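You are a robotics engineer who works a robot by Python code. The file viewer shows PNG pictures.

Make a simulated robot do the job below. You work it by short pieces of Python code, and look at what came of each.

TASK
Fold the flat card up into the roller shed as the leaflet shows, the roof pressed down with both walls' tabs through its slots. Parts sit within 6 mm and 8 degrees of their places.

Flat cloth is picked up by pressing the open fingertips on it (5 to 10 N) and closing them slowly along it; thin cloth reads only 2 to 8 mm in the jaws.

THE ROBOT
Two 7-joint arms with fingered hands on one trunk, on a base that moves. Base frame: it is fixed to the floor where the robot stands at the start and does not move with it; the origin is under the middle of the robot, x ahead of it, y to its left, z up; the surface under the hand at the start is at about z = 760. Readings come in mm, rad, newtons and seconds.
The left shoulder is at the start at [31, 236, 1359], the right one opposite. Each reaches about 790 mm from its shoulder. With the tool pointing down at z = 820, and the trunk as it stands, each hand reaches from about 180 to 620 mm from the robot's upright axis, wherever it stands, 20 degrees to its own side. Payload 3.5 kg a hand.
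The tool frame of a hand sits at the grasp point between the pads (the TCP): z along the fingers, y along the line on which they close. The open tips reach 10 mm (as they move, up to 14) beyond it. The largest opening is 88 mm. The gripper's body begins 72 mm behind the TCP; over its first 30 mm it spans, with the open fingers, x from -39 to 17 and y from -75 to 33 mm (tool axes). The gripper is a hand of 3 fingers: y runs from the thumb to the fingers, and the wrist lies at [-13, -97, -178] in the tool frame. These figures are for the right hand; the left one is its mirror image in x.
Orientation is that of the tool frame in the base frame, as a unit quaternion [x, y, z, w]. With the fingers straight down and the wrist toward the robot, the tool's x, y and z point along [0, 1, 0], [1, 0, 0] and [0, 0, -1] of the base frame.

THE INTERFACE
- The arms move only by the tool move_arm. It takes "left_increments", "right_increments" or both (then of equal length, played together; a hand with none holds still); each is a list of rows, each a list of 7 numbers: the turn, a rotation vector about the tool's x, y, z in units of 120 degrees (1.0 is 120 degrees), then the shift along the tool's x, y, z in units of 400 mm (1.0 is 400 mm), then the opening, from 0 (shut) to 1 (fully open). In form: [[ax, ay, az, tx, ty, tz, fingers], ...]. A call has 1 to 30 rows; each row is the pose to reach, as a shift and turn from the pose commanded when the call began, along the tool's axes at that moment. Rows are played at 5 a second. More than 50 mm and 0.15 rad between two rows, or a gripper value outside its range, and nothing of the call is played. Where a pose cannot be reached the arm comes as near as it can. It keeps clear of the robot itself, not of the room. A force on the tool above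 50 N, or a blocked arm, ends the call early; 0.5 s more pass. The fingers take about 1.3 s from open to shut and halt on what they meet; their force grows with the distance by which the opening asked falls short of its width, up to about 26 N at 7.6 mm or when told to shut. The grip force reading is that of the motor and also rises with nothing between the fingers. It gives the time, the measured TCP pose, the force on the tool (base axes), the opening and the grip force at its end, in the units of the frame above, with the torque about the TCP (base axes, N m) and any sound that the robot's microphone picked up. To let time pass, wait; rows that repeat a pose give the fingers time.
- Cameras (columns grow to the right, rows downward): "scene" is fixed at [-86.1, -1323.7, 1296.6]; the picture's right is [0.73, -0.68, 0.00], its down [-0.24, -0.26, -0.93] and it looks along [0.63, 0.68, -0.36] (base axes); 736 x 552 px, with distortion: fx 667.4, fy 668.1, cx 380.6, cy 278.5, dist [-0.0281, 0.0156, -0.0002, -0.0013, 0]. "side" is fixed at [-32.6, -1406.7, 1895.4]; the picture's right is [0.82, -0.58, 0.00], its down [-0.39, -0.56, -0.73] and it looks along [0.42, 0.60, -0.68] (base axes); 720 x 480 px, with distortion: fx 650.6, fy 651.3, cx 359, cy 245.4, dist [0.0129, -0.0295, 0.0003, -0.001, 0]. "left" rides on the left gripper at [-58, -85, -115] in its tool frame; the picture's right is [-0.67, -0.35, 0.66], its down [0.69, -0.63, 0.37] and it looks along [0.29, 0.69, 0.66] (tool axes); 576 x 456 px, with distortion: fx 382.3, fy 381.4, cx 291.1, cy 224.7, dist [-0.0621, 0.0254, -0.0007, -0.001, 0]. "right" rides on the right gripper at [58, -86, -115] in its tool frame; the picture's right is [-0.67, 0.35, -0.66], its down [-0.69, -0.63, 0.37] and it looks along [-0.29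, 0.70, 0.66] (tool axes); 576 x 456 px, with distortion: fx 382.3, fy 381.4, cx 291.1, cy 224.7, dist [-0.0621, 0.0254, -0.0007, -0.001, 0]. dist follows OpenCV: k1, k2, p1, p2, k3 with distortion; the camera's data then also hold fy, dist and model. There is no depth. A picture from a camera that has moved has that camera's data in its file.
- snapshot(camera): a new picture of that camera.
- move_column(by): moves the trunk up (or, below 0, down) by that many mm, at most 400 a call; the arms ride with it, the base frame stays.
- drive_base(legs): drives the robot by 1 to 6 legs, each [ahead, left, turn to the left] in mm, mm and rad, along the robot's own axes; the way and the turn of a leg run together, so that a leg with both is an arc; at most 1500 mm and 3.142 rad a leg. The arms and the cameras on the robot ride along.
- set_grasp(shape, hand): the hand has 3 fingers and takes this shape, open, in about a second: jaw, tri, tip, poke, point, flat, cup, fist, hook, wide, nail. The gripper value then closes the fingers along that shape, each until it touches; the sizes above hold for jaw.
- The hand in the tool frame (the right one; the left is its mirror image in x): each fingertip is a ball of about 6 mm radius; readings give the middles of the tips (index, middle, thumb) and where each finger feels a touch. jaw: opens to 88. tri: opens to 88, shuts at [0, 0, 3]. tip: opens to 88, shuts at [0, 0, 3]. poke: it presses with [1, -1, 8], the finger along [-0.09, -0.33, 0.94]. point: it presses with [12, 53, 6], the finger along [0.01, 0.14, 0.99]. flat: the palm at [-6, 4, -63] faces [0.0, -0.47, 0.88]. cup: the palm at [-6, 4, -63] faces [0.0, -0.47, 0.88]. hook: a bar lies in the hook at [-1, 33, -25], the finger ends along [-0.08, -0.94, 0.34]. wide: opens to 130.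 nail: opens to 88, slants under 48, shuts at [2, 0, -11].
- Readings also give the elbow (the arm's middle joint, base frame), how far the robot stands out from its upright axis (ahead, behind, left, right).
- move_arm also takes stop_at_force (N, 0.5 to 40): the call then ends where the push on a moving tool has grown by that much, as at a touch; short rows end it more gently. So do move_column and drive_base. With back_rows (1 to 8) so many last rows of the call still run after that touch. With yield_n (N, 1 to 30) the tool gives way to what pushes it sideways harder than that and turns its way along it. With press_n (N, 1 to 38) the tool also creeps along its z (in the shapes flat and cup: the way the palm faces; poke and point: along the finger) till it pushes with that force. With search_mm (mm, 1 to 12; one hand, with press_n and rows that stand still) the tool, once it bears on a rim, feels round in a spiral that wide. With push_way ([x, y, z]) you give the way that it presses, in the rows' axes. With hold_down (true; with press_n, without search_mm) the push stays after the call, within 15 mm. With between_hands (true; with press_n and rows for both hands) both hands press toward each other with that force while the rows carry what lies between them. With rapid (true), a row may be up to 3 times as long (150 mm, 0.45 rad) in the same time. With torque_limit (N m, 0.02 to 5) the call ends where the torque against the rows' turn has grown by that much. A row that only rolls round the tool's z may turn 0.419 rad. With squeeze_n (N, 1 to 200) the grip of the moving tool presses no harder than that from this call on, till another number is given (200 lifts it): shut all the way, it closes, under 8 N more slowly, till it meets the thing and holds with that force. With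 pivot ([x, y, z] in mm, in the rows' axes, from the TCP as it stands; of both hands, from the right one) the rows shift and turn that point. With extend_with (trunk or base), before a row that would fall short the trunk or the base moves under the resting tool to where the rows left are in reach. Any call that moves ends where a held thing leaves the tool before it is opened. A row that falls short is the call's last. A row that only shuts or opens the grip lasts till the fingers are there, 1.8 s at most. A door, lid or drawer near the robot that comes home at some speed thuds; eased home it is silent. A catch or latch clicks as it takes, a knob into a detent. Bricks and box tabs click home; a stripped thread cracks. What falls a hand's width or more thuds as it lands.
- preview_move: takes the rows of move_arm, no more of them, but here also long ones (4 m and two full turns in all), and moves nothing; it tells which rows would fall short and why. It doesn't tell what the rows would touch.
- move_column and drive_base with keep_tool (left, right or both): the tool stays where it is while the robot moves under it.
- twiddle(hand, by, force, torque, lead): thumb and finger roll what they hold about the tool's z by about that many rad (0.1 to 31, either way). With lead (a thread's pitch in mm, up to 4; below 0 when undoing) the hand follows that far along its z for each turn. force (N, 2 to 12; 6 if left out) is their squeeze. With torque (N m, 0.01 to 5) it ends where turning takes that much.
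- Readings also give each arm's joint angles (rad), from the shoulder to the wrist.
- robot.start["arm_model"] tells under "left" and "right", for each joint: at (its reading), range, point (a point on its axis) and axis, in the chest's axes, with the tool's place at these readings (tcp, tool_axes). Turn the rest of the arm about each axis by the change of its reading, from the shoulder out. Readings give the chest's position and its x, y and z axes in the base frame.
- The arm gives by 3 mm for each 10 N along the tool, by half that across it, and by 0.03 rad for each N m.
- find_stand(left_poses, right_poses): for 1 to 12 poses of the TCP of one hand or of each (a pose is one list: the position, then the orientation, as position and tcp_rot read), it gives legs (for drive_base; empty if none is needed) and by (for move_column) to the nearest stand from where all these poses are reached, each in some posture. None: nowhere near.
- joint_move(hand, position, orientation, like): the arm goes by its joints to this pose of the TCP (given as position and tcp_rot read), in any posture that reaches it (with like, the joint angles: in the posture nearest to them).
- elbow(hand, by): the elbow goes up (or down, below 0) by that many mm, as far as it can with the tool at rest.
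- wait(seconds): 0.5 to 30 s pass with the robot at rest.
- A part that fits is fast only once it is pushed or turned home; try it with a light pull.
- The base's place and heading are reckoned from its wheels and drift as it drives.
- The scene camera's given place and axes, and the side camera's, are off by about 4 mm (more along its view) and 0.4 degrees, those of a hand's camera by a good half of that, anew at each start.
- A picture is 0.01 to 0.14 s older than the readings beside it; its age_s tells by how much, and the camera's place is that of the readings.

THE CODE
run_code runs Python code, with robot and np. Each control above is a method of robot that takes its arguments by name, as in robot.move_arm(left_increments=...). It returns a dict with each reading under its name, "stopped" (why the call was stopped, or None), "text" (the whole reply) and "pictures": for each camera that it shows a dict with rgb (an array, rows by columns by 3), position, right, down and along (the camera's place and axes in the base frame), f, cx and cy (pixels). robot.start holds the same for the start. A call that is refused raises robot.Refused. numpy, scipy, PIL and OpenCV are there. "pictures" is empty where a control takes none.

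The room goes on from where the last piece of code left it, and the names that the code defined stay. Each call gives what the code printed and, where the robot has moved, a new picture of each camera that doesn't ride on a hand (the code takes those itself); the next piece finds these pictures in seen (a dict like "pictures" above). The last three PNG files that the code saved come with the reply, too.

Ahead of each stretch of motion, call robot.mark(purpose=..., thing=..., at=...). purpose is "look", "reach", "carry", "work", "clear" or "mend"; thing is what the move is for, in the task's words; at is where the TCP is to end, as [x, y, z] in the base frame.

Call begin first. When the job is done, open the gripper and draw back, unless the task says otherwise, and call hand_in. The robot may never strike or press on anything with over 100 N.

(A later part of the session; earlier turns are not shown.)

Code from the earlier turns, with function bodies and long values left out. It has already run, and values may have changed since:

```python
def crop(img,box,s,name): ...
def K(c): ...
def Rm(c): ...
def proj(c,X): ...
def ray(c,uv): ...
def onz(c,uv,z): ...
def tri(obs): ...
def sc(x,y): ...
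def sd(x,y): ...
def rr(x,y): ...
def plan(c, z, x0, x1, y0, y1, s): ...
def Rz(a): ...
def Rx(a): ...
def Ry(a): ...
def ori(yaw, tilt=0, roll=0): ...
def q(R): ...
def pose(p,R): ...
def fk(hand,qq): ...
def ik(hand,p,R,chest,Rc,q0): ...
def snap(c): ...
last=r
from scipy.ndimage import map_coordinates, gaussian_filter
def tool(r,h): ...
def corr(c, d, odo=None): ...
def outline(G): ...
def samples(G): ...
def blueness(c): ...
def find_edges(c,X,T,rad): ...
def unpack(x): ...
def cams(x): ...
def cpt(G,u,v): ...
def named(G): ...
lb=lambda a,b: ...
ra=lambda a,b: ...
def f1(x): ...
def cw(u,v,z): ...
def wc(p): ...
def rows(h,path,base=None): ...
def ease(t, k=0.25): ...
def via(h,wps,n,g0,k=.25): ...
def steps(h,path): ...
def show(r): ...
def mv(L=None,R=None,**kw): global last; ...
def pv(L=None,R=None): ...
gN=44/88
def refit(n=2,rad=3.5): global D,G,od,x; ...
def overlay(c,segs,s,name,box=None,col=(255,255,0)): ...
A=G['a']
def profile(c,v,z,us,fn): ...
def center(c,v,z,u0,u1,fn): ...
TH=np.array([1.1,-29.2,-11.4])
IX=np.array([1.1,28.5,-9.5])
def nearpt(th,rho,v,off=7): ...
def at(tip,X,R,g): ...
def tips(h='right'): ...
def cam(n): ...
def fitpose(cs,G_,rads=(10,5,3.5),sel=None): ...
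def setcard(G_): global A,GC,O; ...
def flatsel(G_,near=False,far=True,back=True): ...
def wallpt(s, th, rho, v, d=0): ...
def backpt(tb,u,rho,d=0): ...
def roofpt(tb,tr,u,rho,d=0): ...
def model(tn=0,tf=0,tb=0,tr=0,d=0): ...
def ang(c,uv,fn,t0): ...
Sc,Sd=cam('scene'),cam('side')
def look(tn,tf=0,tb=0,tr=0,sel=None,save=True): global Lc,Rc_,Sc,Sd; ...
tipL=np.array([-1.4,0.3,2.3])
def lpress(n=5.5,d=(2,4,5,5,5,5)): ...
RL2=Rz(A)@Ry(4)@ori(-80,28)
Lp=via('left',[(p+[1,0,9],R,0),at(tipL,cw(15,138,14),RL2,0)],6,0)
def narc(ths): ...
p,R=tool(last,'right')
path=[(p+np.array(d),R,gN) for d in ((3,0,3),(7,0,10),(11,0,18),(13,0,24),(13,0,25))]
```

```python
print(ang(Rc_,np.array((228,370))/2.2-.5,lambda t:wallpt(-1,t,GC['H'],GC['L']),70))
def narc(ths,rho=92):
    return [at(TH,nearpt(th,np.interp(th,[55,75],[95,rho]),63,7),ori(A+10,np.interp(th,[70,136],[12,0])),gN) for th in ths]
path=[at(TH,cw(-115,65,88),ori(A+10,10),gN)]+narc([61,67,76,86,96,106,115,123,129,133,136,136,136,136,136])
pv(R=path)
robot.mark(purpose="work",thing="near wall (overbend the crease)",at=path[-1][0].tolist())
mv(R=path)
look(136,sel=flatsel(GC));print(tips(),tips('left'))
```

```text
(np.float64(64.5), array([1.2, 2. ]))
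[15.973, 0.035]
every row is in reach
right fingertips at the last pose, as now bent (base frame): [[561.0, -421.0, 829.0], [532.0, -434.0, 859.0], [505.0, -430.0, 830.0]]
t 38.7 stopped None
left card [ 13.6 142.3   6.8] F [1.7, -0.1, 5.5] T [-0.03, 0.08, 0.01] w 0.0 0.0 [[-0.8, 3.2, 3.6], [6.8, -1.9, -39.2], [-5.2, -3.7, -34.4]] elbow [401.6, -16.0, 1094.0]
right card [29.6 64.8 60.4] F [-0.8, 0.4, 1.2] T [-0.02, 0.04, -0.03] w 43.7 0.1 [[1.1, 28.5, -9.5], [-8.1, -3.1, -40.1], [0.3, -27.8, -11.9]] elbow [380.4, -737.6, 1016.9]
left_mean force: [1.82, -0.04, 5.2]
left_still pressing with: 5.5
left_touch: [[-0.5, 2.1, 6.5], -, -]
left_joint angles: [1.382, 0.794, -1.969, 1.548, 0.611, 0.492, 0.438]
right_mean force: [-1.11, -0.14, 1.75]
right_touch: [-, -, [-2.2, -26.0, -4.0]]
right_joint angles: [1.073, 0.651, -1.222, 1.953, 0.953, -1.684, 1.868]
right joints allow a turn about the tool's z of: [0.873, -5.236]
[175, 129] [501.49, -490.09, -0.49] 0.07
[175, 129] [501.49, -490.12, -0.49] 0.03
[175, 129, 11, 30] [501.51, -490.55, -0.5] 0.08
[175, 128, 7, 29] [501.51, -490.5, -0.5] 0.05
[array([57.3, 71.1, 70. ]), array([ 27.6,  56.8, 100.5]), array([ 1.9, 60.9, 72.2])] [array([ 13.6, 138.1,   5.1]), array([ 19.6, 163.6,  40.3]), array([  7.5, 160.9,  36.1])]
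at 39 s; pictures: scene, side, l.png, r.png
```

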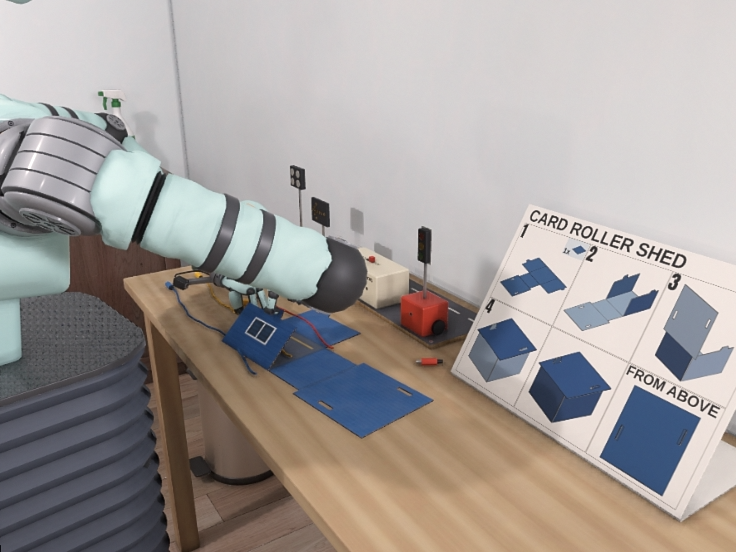

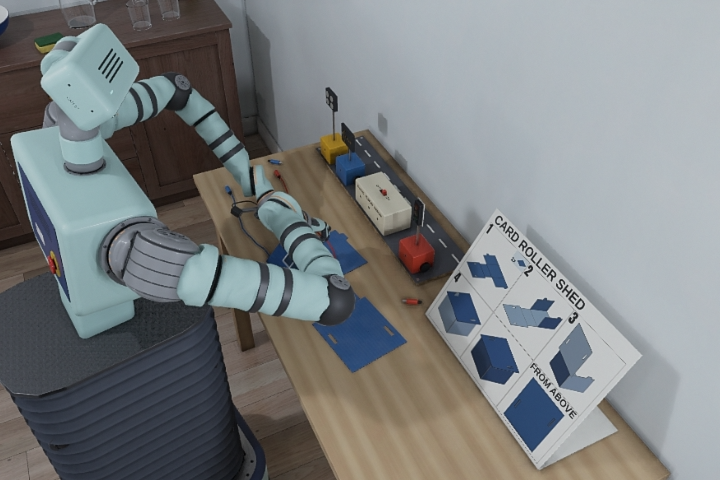

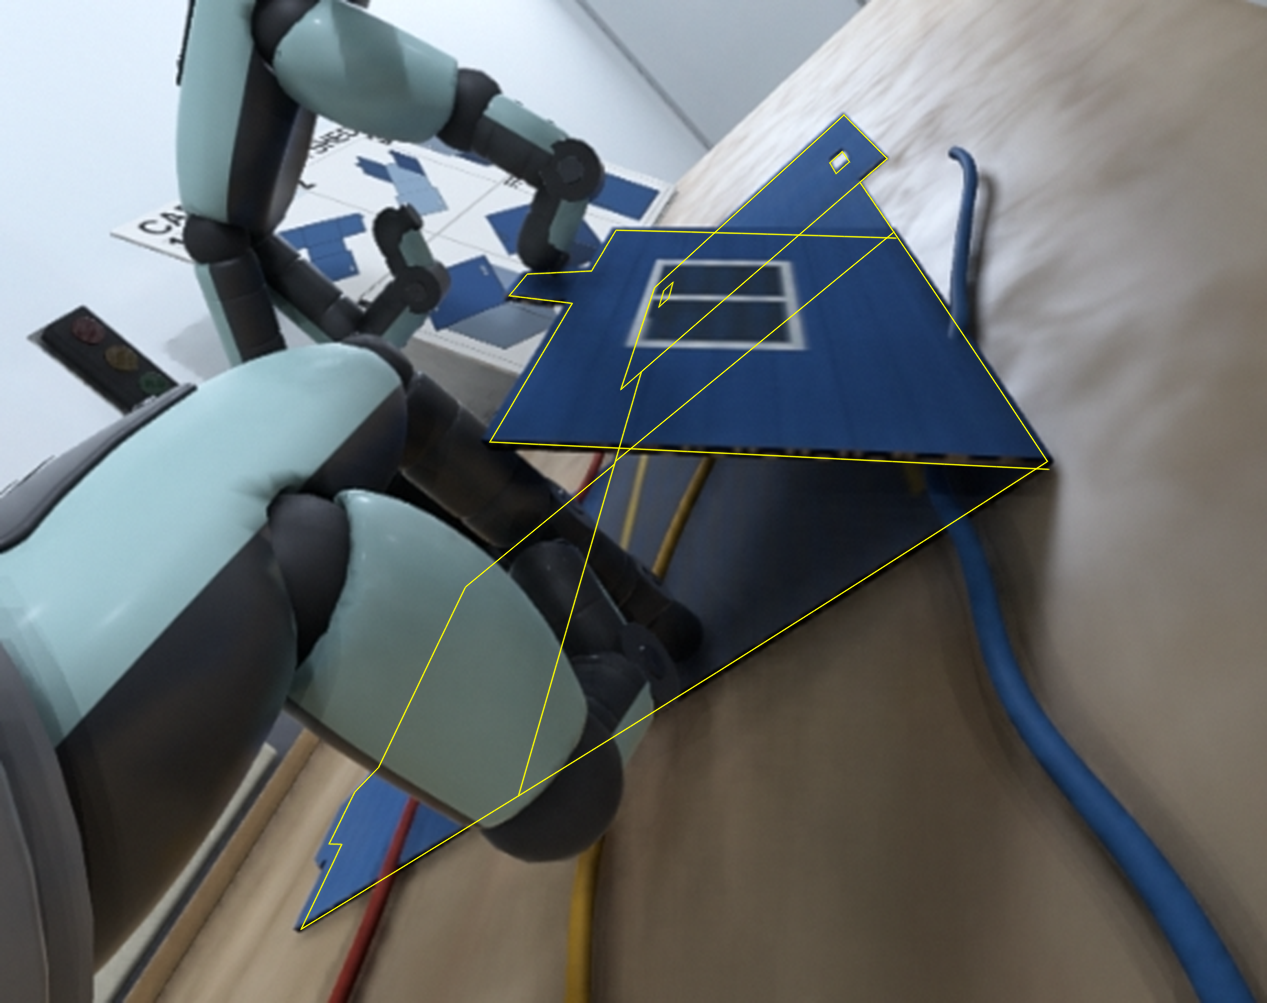

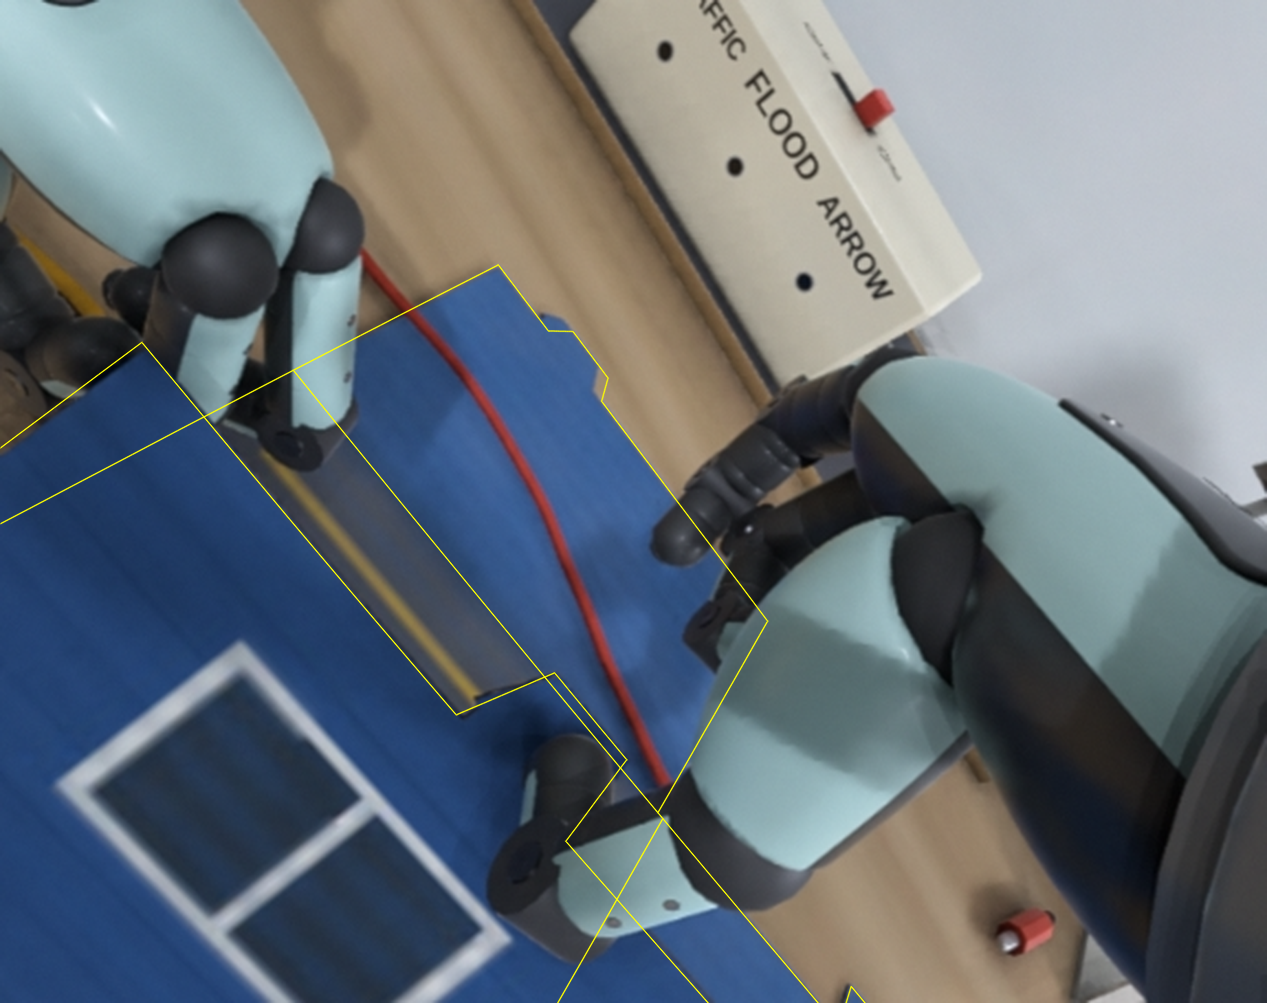

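```python
path=[at(TH,nearpt(th,np.interp(th,[70,100],[95,92]),63,7),ori(A+10,np.interp(th,[70,136],[14,0])),gN) for th in [133,127,119,110,102,95,89,83,78,73,69,68]]
robot.mark(purpose="clear",thing="near wall",at=path[-1][0].tolist())
mv(R=path)
look(80,sel=flatsel(GC));print(tips(),tips('left'))
```

```text
t 41.6 stopped None
left card [ 13.8 142.9   7. ] F [-0.1, -0.3, 5.4] T [0.01, 0.03, -0.01] w 0.0 0.0 [[-0.8, 3.2, 3.6], [6.8, -1.9, -39.2], [-5.2, -3.7, -34.4]] elbow [401.3, -16.2, 1095.0]
right card [-69.3  67.2  81.8] F [0.3, -0.2, -0.4] T [0.03, 0.0, 0.01] w 44.3 0.2 [[1.1, 28.5, -9.5], [-8.1, -3.1, -40.1], [-1.0, -29.7, -10.4]] elbow [342.3, -739.6, 968.7]
left_still pressing with: 5.5
left_touch: [[0.0, 1.0, 7.1], -, -]
left_joint angles: [1.381, 0.792, -1.969, 1.545, 0.609, 0.494, 0.438]
right_joint angles: [0.895, 0.623, -1.351, 2.346, 0.691, -2.133, 2.231]
right joints allow a turn about the tool's z of: [1.047, -2.793]
[148, 138] [501.4, -490.1, -0.51] 0.06
[147, 139] [501.35, -490.13, -0.5] 0.03
[146, 139, 44, 37] [501.15, -490.21, -0.44] 0.07
[148, 139, 38, 37] [501.13, -490.18, -0.43] 0.05
[array([-44. ,  72.5,  97.8]), array([-79.8,  56.9, 120.1]), array([-99.5,  60.6,  84.9])] [array([ 14.3, 138. ,   5.3]), array([ 20. , 163.3,  40.6]), array([  8. , 160.6,  36.3])]
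at 42 s; pictures: scene, side, l.png, r.png
```

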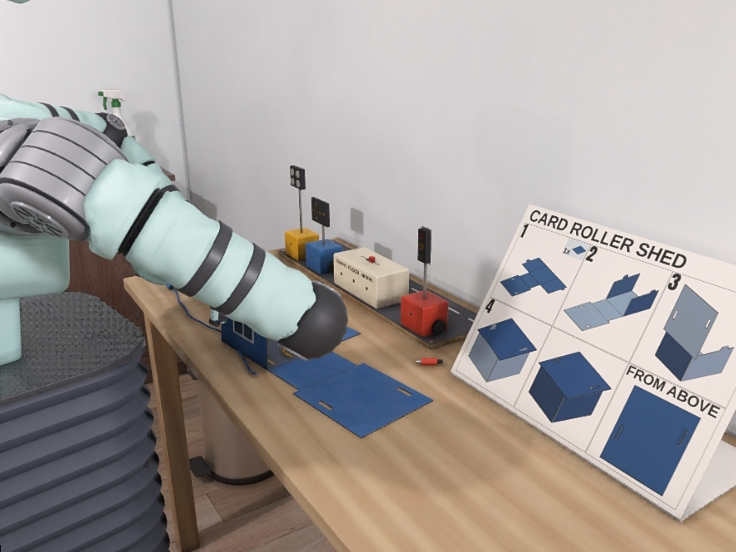

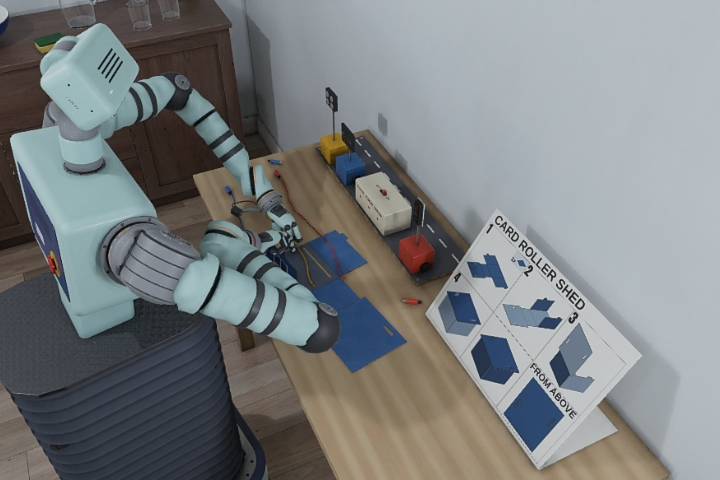

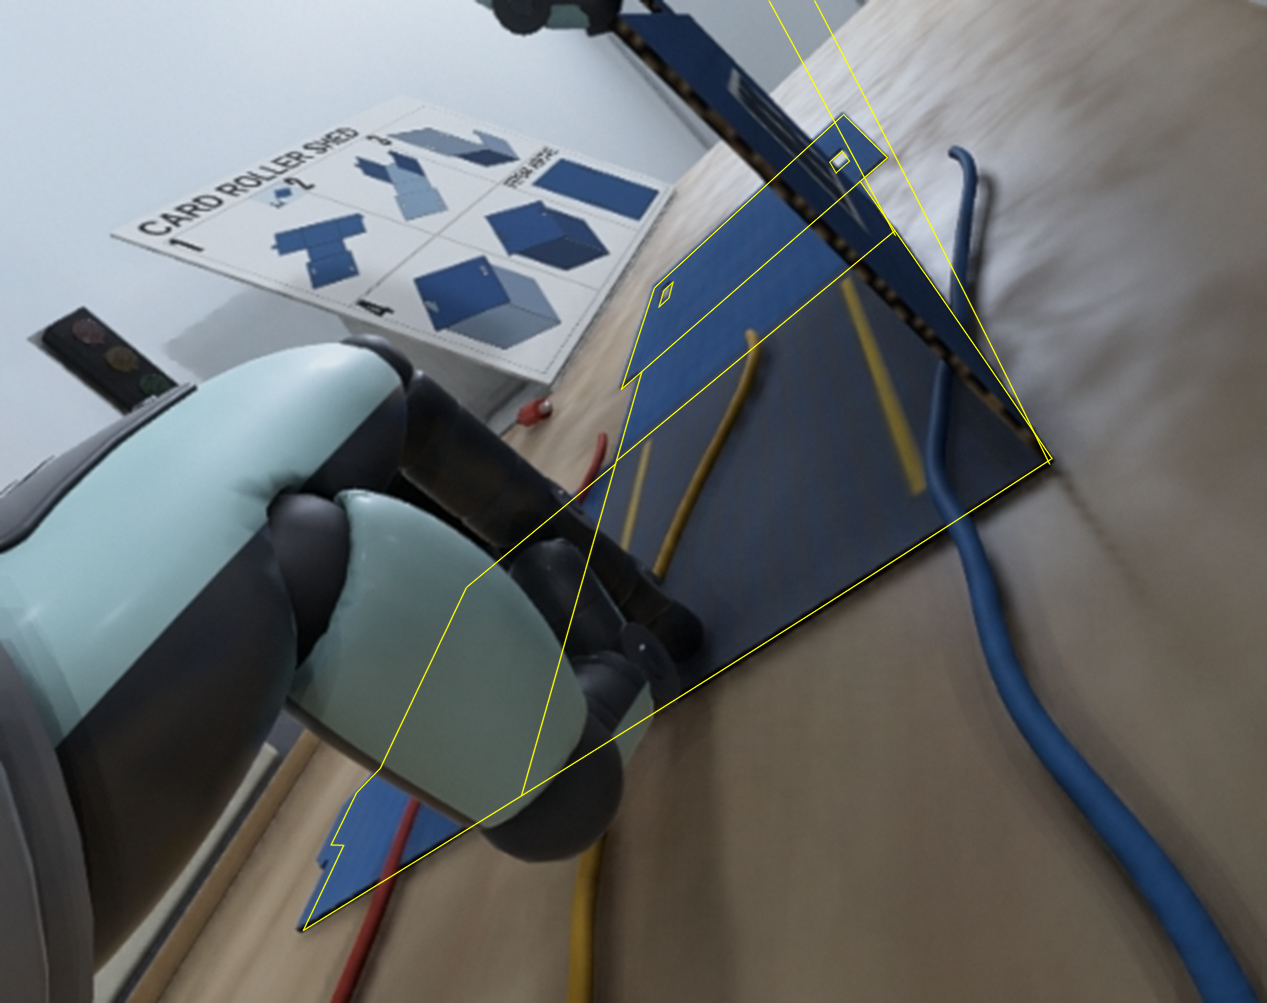

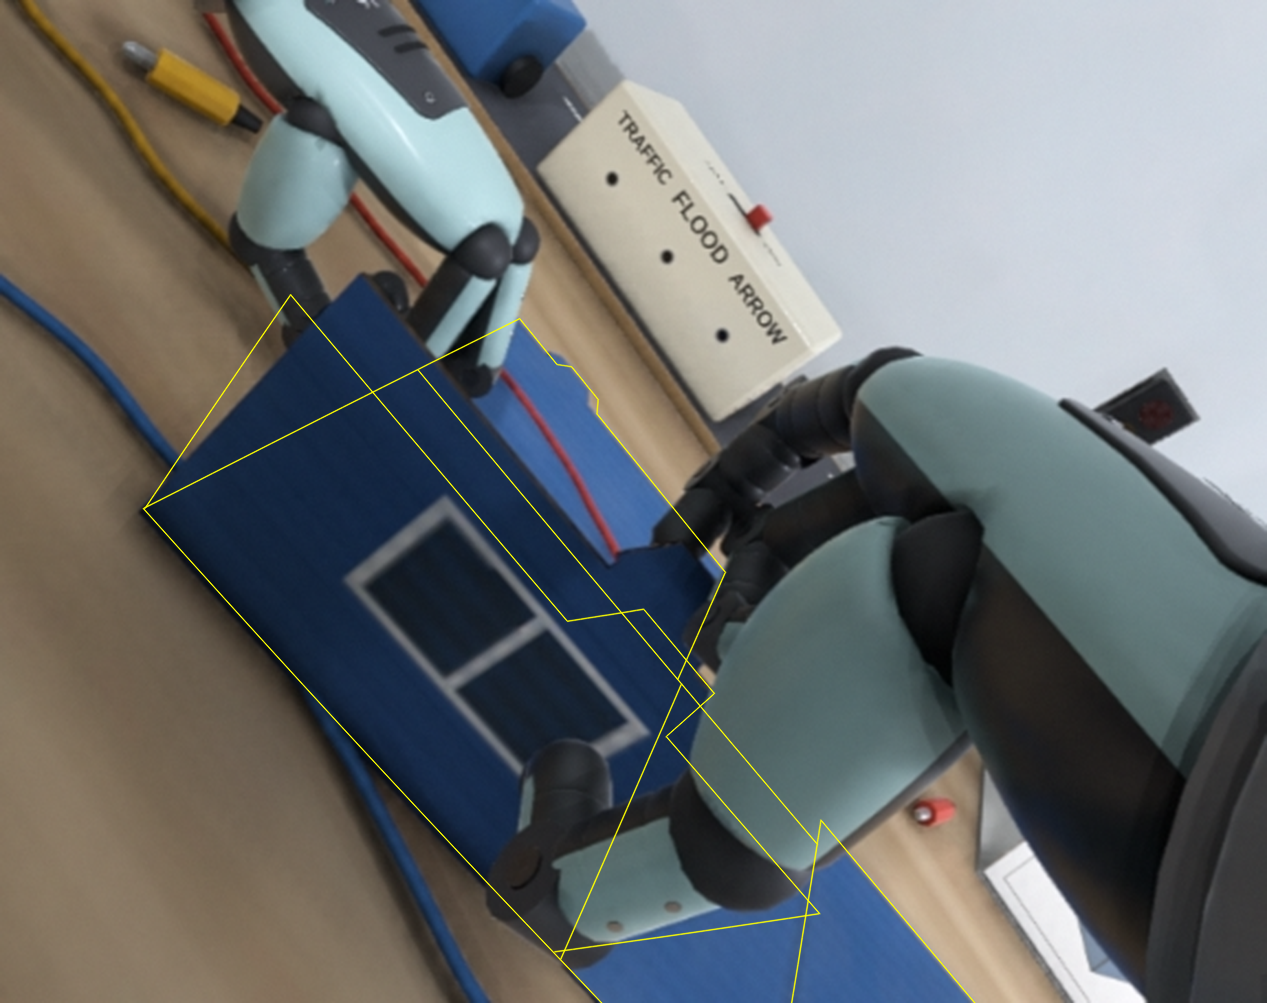

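```python
print(ang(Rc_,np.array((364,273))/2.2-.5,lambda t:wallpt(-1,t,GC['H'],GC['L']),90),ang(Lc,np.array((612,21))/2.2-.5,lambda t:wallpt(-1,t,GC['H'],GC['L']),90))
overlay(Rc_,model(91)[:7]+model(91,d=1.5)[:7],4,'r.png',(50,100,380,400))
overlay(Lc,model(91)[:7]+model(91,d=1.5)[:7],5,'l.png',(250,0,500,230))
overlay(Sc,model(91),9,'a.png',(200,280,310,390))
```

```text
(np.float64(93.5), array([-0.2, -0.7])) (np.float64(94.1), array([4.9, 3.7]))
at 42 s; pictures: r.png, l.png, a.png
```

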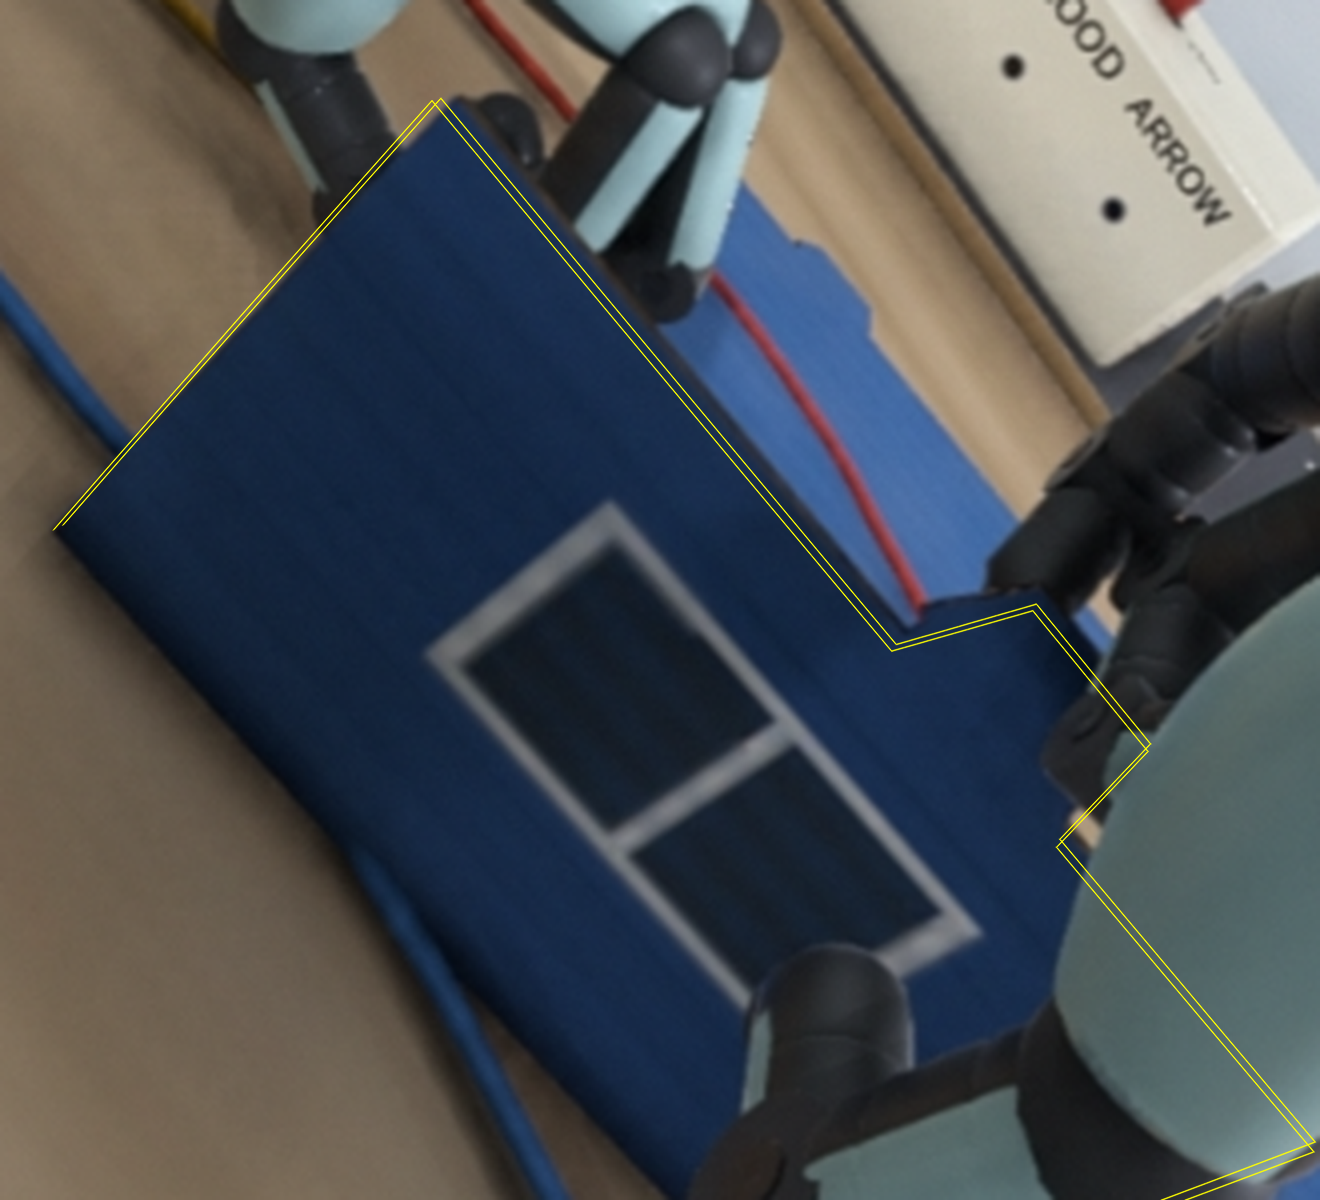

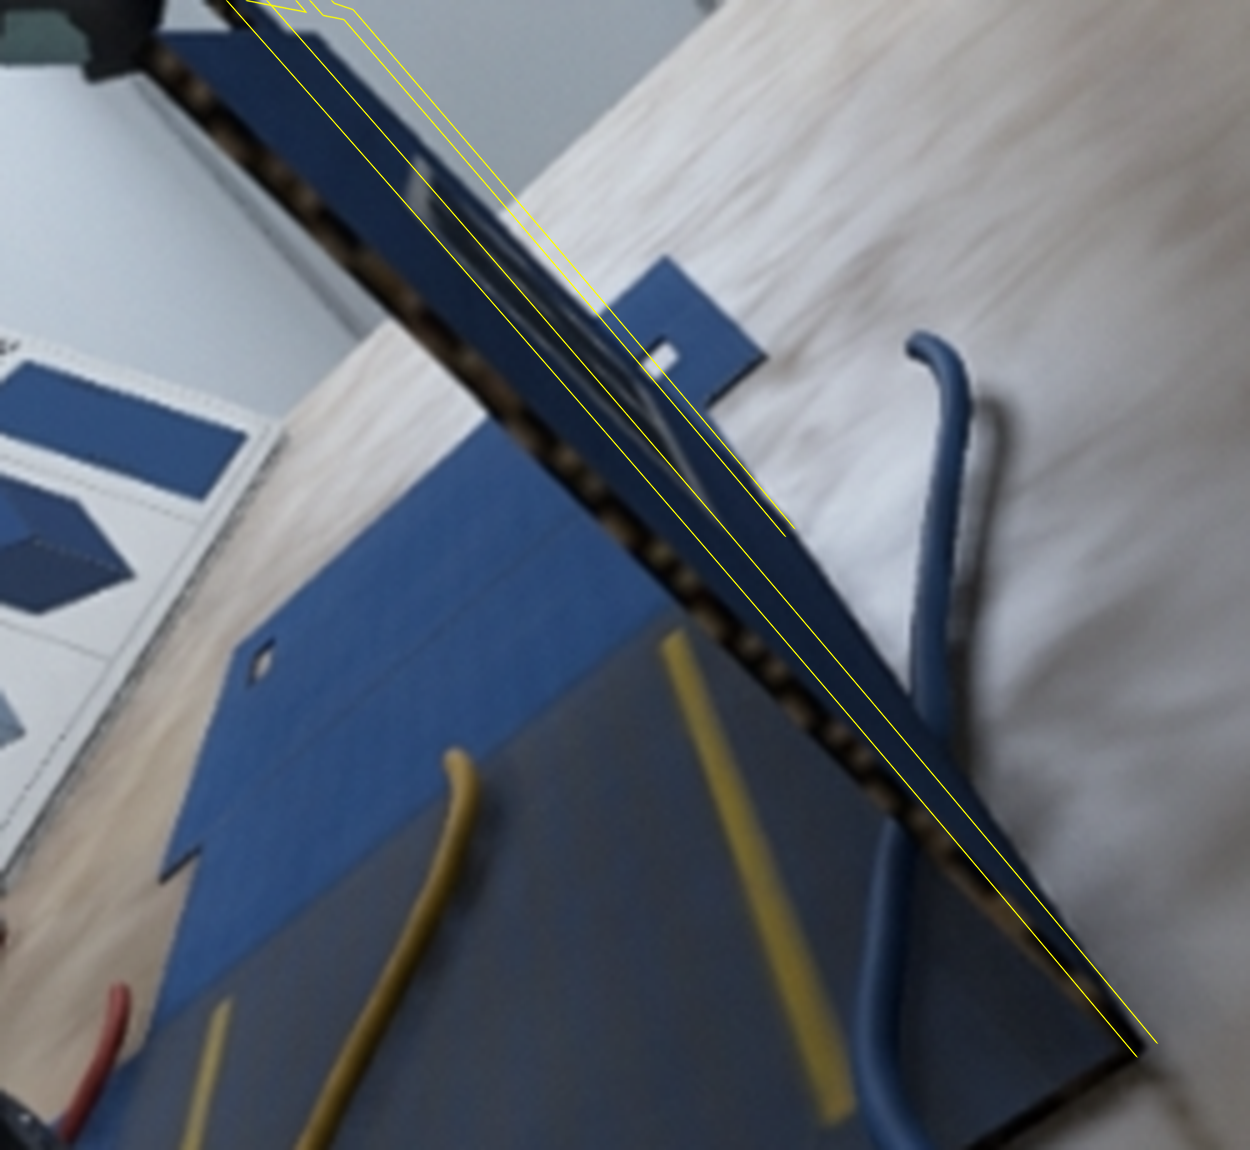

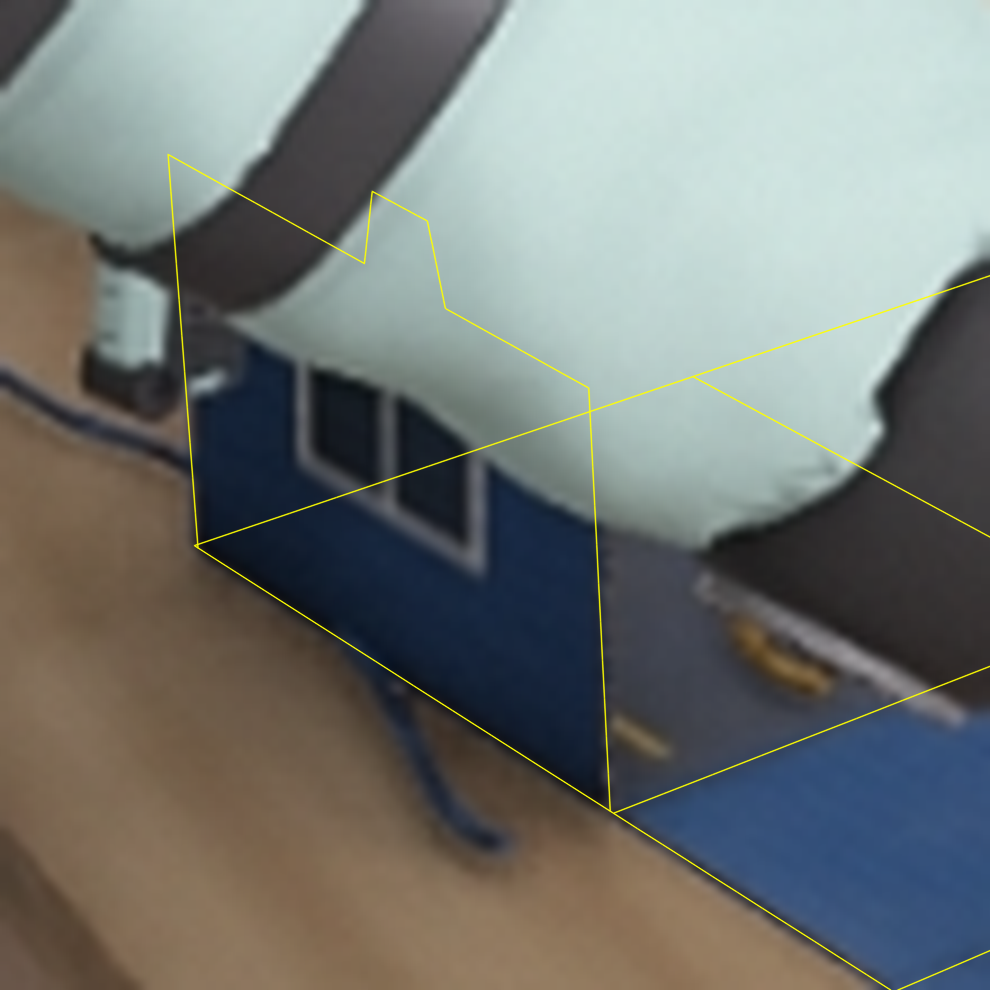

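```python
def fitline(c,a,b,rad=4,sign=0,n=40,tol=.5,ch=None):
    im=c['rgb'].astype(float);X=np.linspace(a,b,n);p=proj(c,X);t=p[-1]-p[0];t/=np.linalg.norm(t);nn=np.array([-t[1],t[0]])
    s=np.arange(-rad,rad+.01,.2);Q=[]
    Lm=np.log(im.mean(2)+12) if ch is None else ch
    for pi in p:
        if not(3<pi[0]<im.shape[1]-4 and 3<pi[1]<im.shape[0]-4):continue
        q_=pi+s[:,None]*nn
        v=np.mean([map_coordinates(Lm,[(q_+k*t)[:,1],(q_+k*t)[:,0]],order=1,mode='nearest') for k in(-2,-1,0,1,2)],0)
        d=np.gradient(gaussian_filter(v,2.5));d=abs(d) if sign==0 else sign*d;j=np.argmax(d)
        if 1<j<len(s)-2:Q.append(pi+s[j]*nn)
    Q=np.array(Q);N=ray(c,Q);best=None;rng=np.random.default_rng(0)
    for _ in range(200):
        i,j=rng.choice(len(N),2,replace=False);m=np.cross(N[i],N[j]);m/=np.linalg.norm(m);ok=abs(N@m)*c['f']<tol
        if best is None or ok.sum()>best.sum():best=ok
    m=np.linalg.svd(N[best])[2][-1];return m,Q[best],len(Q)
def wallang(c,s,th,v,d=0,r0=8,r1=80,**kw):
    m,Q,n=fitline(c,wallpt(s,th,r0,v,d),wallpt(s,th,r1,v,d),**kw);mc=m@Rz(A)
    t=np.degrees(np.arctan2(-s*mc[0],mc[2]))%180
    cc=wc(c['position']);ub=cc[0]-(mc[1]*(v-cc[1])+mc[2]*(.75-cc[2]))/mc[0]
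    return round(t,2),round(ub,2),len(Q),n
for sg in(1,-1):
    print('left front',sg,wallang(Lc,-1,93.7,GC['L'],rad=6,sign=sg))
    print('right front',sg,wallang(Rc_,-1,93.7,GC['L'],d=1.5,rad=4,sign=sg,r1=60))
    print('left back',sg,wallang(Lc,-1,93.7,GC['g'],d=1.5,rad=4,sign=sg))
    print('scene back',sg,wallang(Sc,-1,93.7,GC['g'],d=0,rad=3,sign=sg,r0=4,r1=50))
```

```text
left front 1 (np.float64(94.34), np.float64(-60.43), 21, 40)
right front 1 (np.float64(92.62), np.float64(-56.07), 26, 39)
left back 1 (np.float64(94.55), np.float64(-61.06), 37, 40)
scene back 1 (np.float64(93.97), np.float64(-60.5), 40, 40)
left front -1 (np.float64(94.23), np.float64(-58.69), 28, 40)
right front -1 (np.float64(94.61), np.float64(-61.42), 37, 40)
left back -1 (np.float64(94.22), np.float64(-59.54), 28, 36)
scene back -1 (np.float64(93.66), np.float64(-64.12), 7, 12)
at 42 s; pictures: none, as the robot has not moved
```

```python
p,R=tool(last,'right');U=Rz(A)[:,0];V=Rz(A)[:,1]
path=[(p+U*du+V*dv+[0,0,dz],R,gN) for du,dv,dz in((-1,-2,-1),(-3,-4,-2),(-5,-5,-2),(-6.5,-5,-2),(-6.5,-5,-2),(-4,-5,-2),(-1,-5,-1))]
robot.mark(purpose="work",thing="near wall (set it upright)",at=path[3][0].tolist())
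mv(R=path)
look(91.5,sel=flatsel(GC));print(tips(),tips('left'))
def nearang(th):
    for sg in(1,-1): print('left front',sg,wallang(Lc,-1,th,GC['L'],d=.9,rad=8,sign=sg))
    print('left back',wallang(Lc,-1,th,GC['g'],d=1.5,rad=6,sign=1))
nearang(92)
```

```text
t 43.4 stopped None
left card [ 14.3 142.6   7. ] F [0.9, 0.6, 4.9] T [0.02, -0.03, 0.02] w 0.0 0.1 [[-0.8, 3.2, 3.6], [6.8, -1.9, -39.2], [-5.2, -3.7, -34.4]] elbow [401.3, -16.2, 1095.0]
right card [-69.5  63.   79.5] F [-0.3, -0.6, 0.6] T [-0.02, -0.03, 0.01] w 44.3 0.0 [[1.1, 28.5, -9.5], [-8.1, -3.1, -40.1], [-1.0, -29.7, -10.4]] elbow [341.7, -744.0, 969.2]
left_still pressing with: 5.5
left_touch: [[-1.0, 1.0, 6.5], -, -]
left_joint angles: [1.381, 0.792, -1.969, 1.545, 0.609, 0.494, 0.438]
right_touch: [-, [-8.7, 14.9, -19.1], -]
right_joint angles: [0.887, 0.637, -1.353, 2.354, 0.677, -2.119, 2.222]
right joints allow a turn about the tool's z of: [1.047, -2.967]
[143, 138] [501.36, -490.13, -0.5] 0.04
[141, 139] [501.36, -490.13, -0.5] 0.03
[141, 139, 51, 41] [501.39, -490.15, -0.49] 0.04
[143, 139, 47, 39] [501.36, -490.16, -0.48] 0.04
[array([-45. ,  68.4,  95.5]), array([-80.8,  52.8, 117.8]), array([-100.5,   56.4,   82.6])] [array([ 13.8, 138. ,   5.3]), array([ 19.5, 163.3,  40.6]), array([  7.5, 160.6,  36.3])]
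left front 1 (np.float64(91.03), np.float64(-60.85), 18, 40)
left front -1 (np.float64(90.91), np.float64(-59.1), 27, 40)
left back (np.float64(91.08), np.float64(-61.17), 37, 40)
at 43 s; pictures: scene, side, l.png, r.png
```

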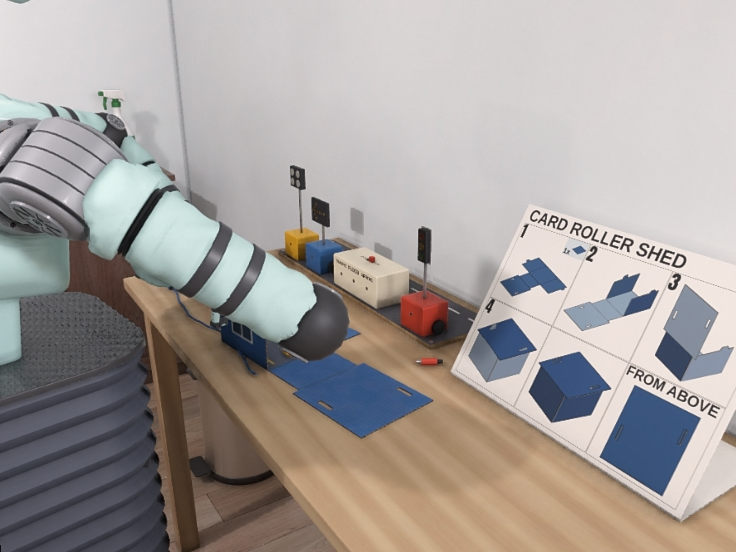

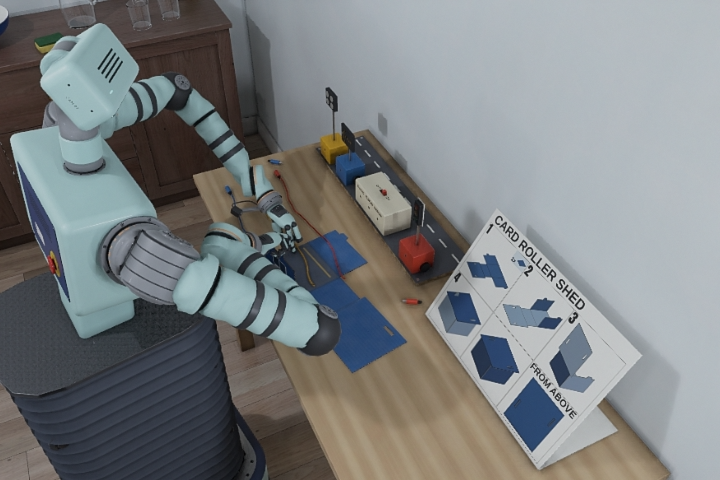

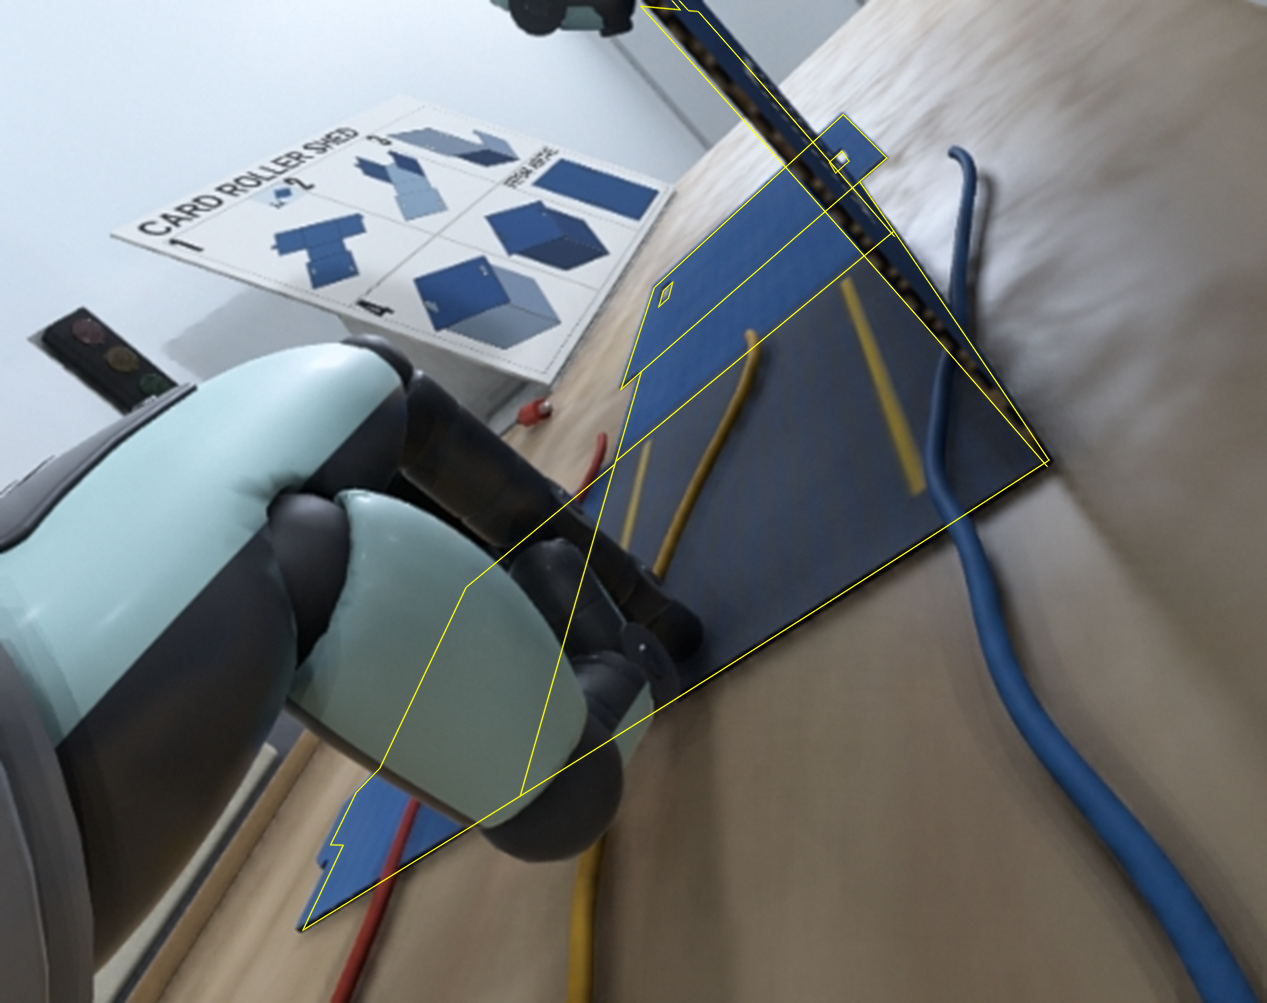

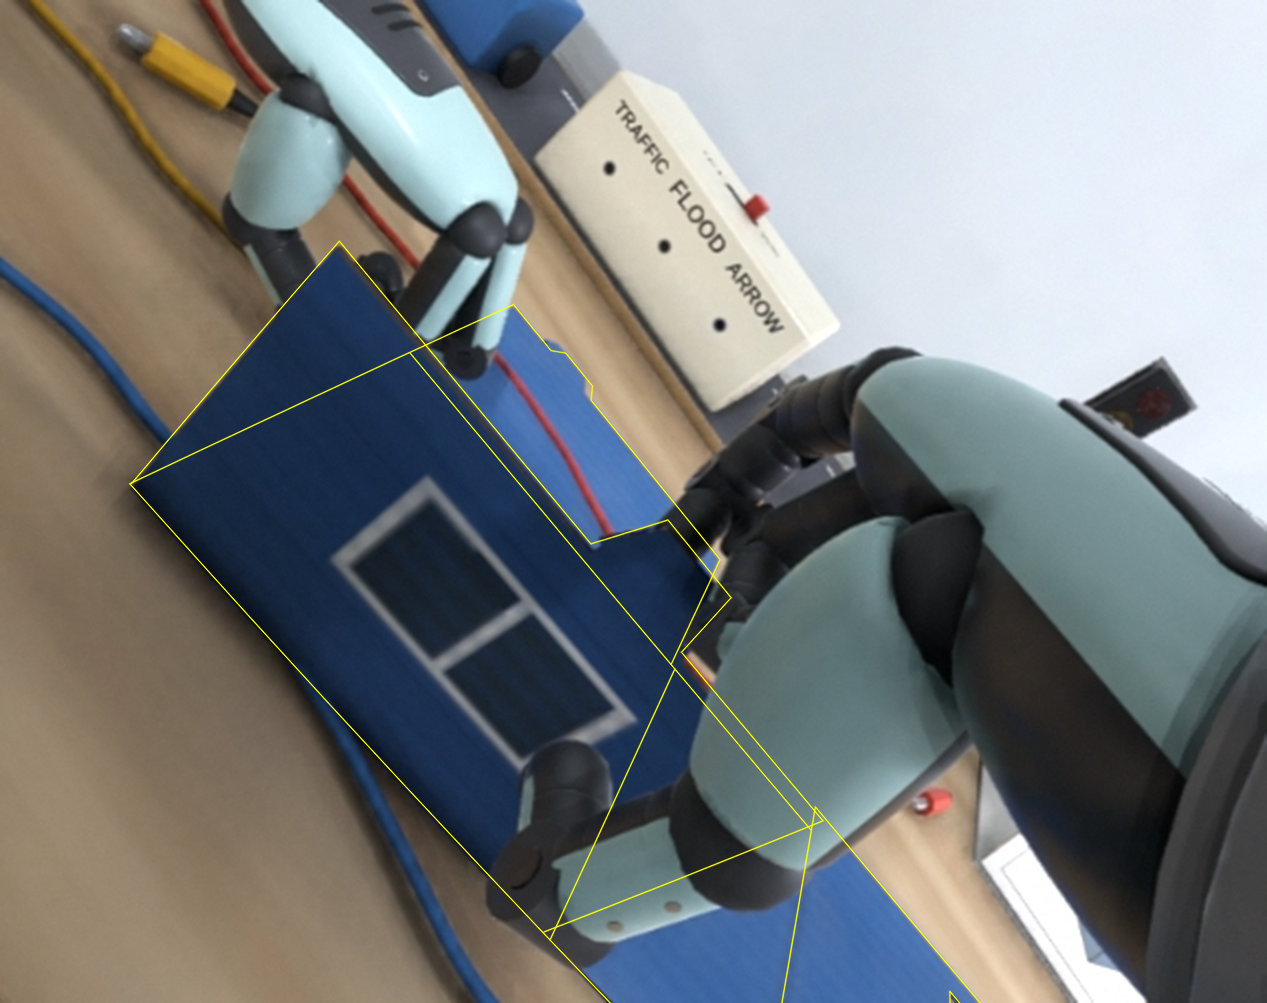

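```python
p,R=tool(last,'right')
RF=ori(A+5,-6)
Rp=via('right',[(p+[0,0,22],R,gN),(p+U*22+[0,0,46],ori(A+10,9),gN),at(IX,cw(100,58,112),ori(A+7,0),gN),at(IX,cw(148,56,55),RF,gN),at(IX,cw(154,55,17),RF,gN)],16,gN)
tipL=np.array(last['left_fingertips'][0])
RL3=Rz(A)@Ry(-5)@ori(-82,27)
p,R=tool(last,'left')
Lp=via('left',[(p+[-2,0,10],R,0),at(tipL,cw(-18,137,17),RL3,0),at(tipL,cw(-24,136,13),RL3,0)],9,0);Lp=Lp+[Lp[-1]]*7
pv(Lp,Rp)
for p,R,g in Rp:print(wc(p+R@TH),wc(p+R@IX))
```

```text
[7.211, 0.032]
[26.127, 0.053]
every row is in reach
left fingertips at the last pose, as now bent (base frame): [[477.0, -354.0, 771.0], [479.0, -329.0, 806.0], [468.0, -332.0, 801.0]]
right fingertips at the last pose, as now bent (base frame): [[655.0, -438.0, 779.0], [628.0, -449.0, 812.0], [599.0, -443.0, 786.0]]
[-100.6   58.6   86.9] [-45.   68.4  98.8]
[-100.6   58.6   96.3] [-45.   68.4 108.2]
[-99.7  58.6 110.5] [-43.9  68.4 121.7]
[-84.   58.6 130. ] [-27.7  68.6 138.1]
[-63.4  58.4 132.3] [ -6.8  68.  138.2]
[-39.5  57.  130.7] [ 17.4  66.  134.8]
[-13.6  54.8 127.3] [ 43.5  63.2 129.6]
[ 11.9  52.6 122.5] [ 69.1  60.5 123. ]
[ 34.9  51.2 116.5] [ 92.1  58.5 115.3]
[ 54.5  50.9 107.9] [111.8  57.5 104.8]
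[73.5 51.  91.3] [130.7  56.9  86.1]
[87.8 51.  70.8] [144.9  56.3  63.7]
[93.7 50.7 52.4] [150.6  55.7  44.4]
[96.3 50.4 37.5] [153.2  55.3  29.6]
[97.  50.1 28.1] [153.9  55.1  20.2]
[97.  50.  24.9] [154.  55.  17.]
at 43 s; pictures: scene, side
```

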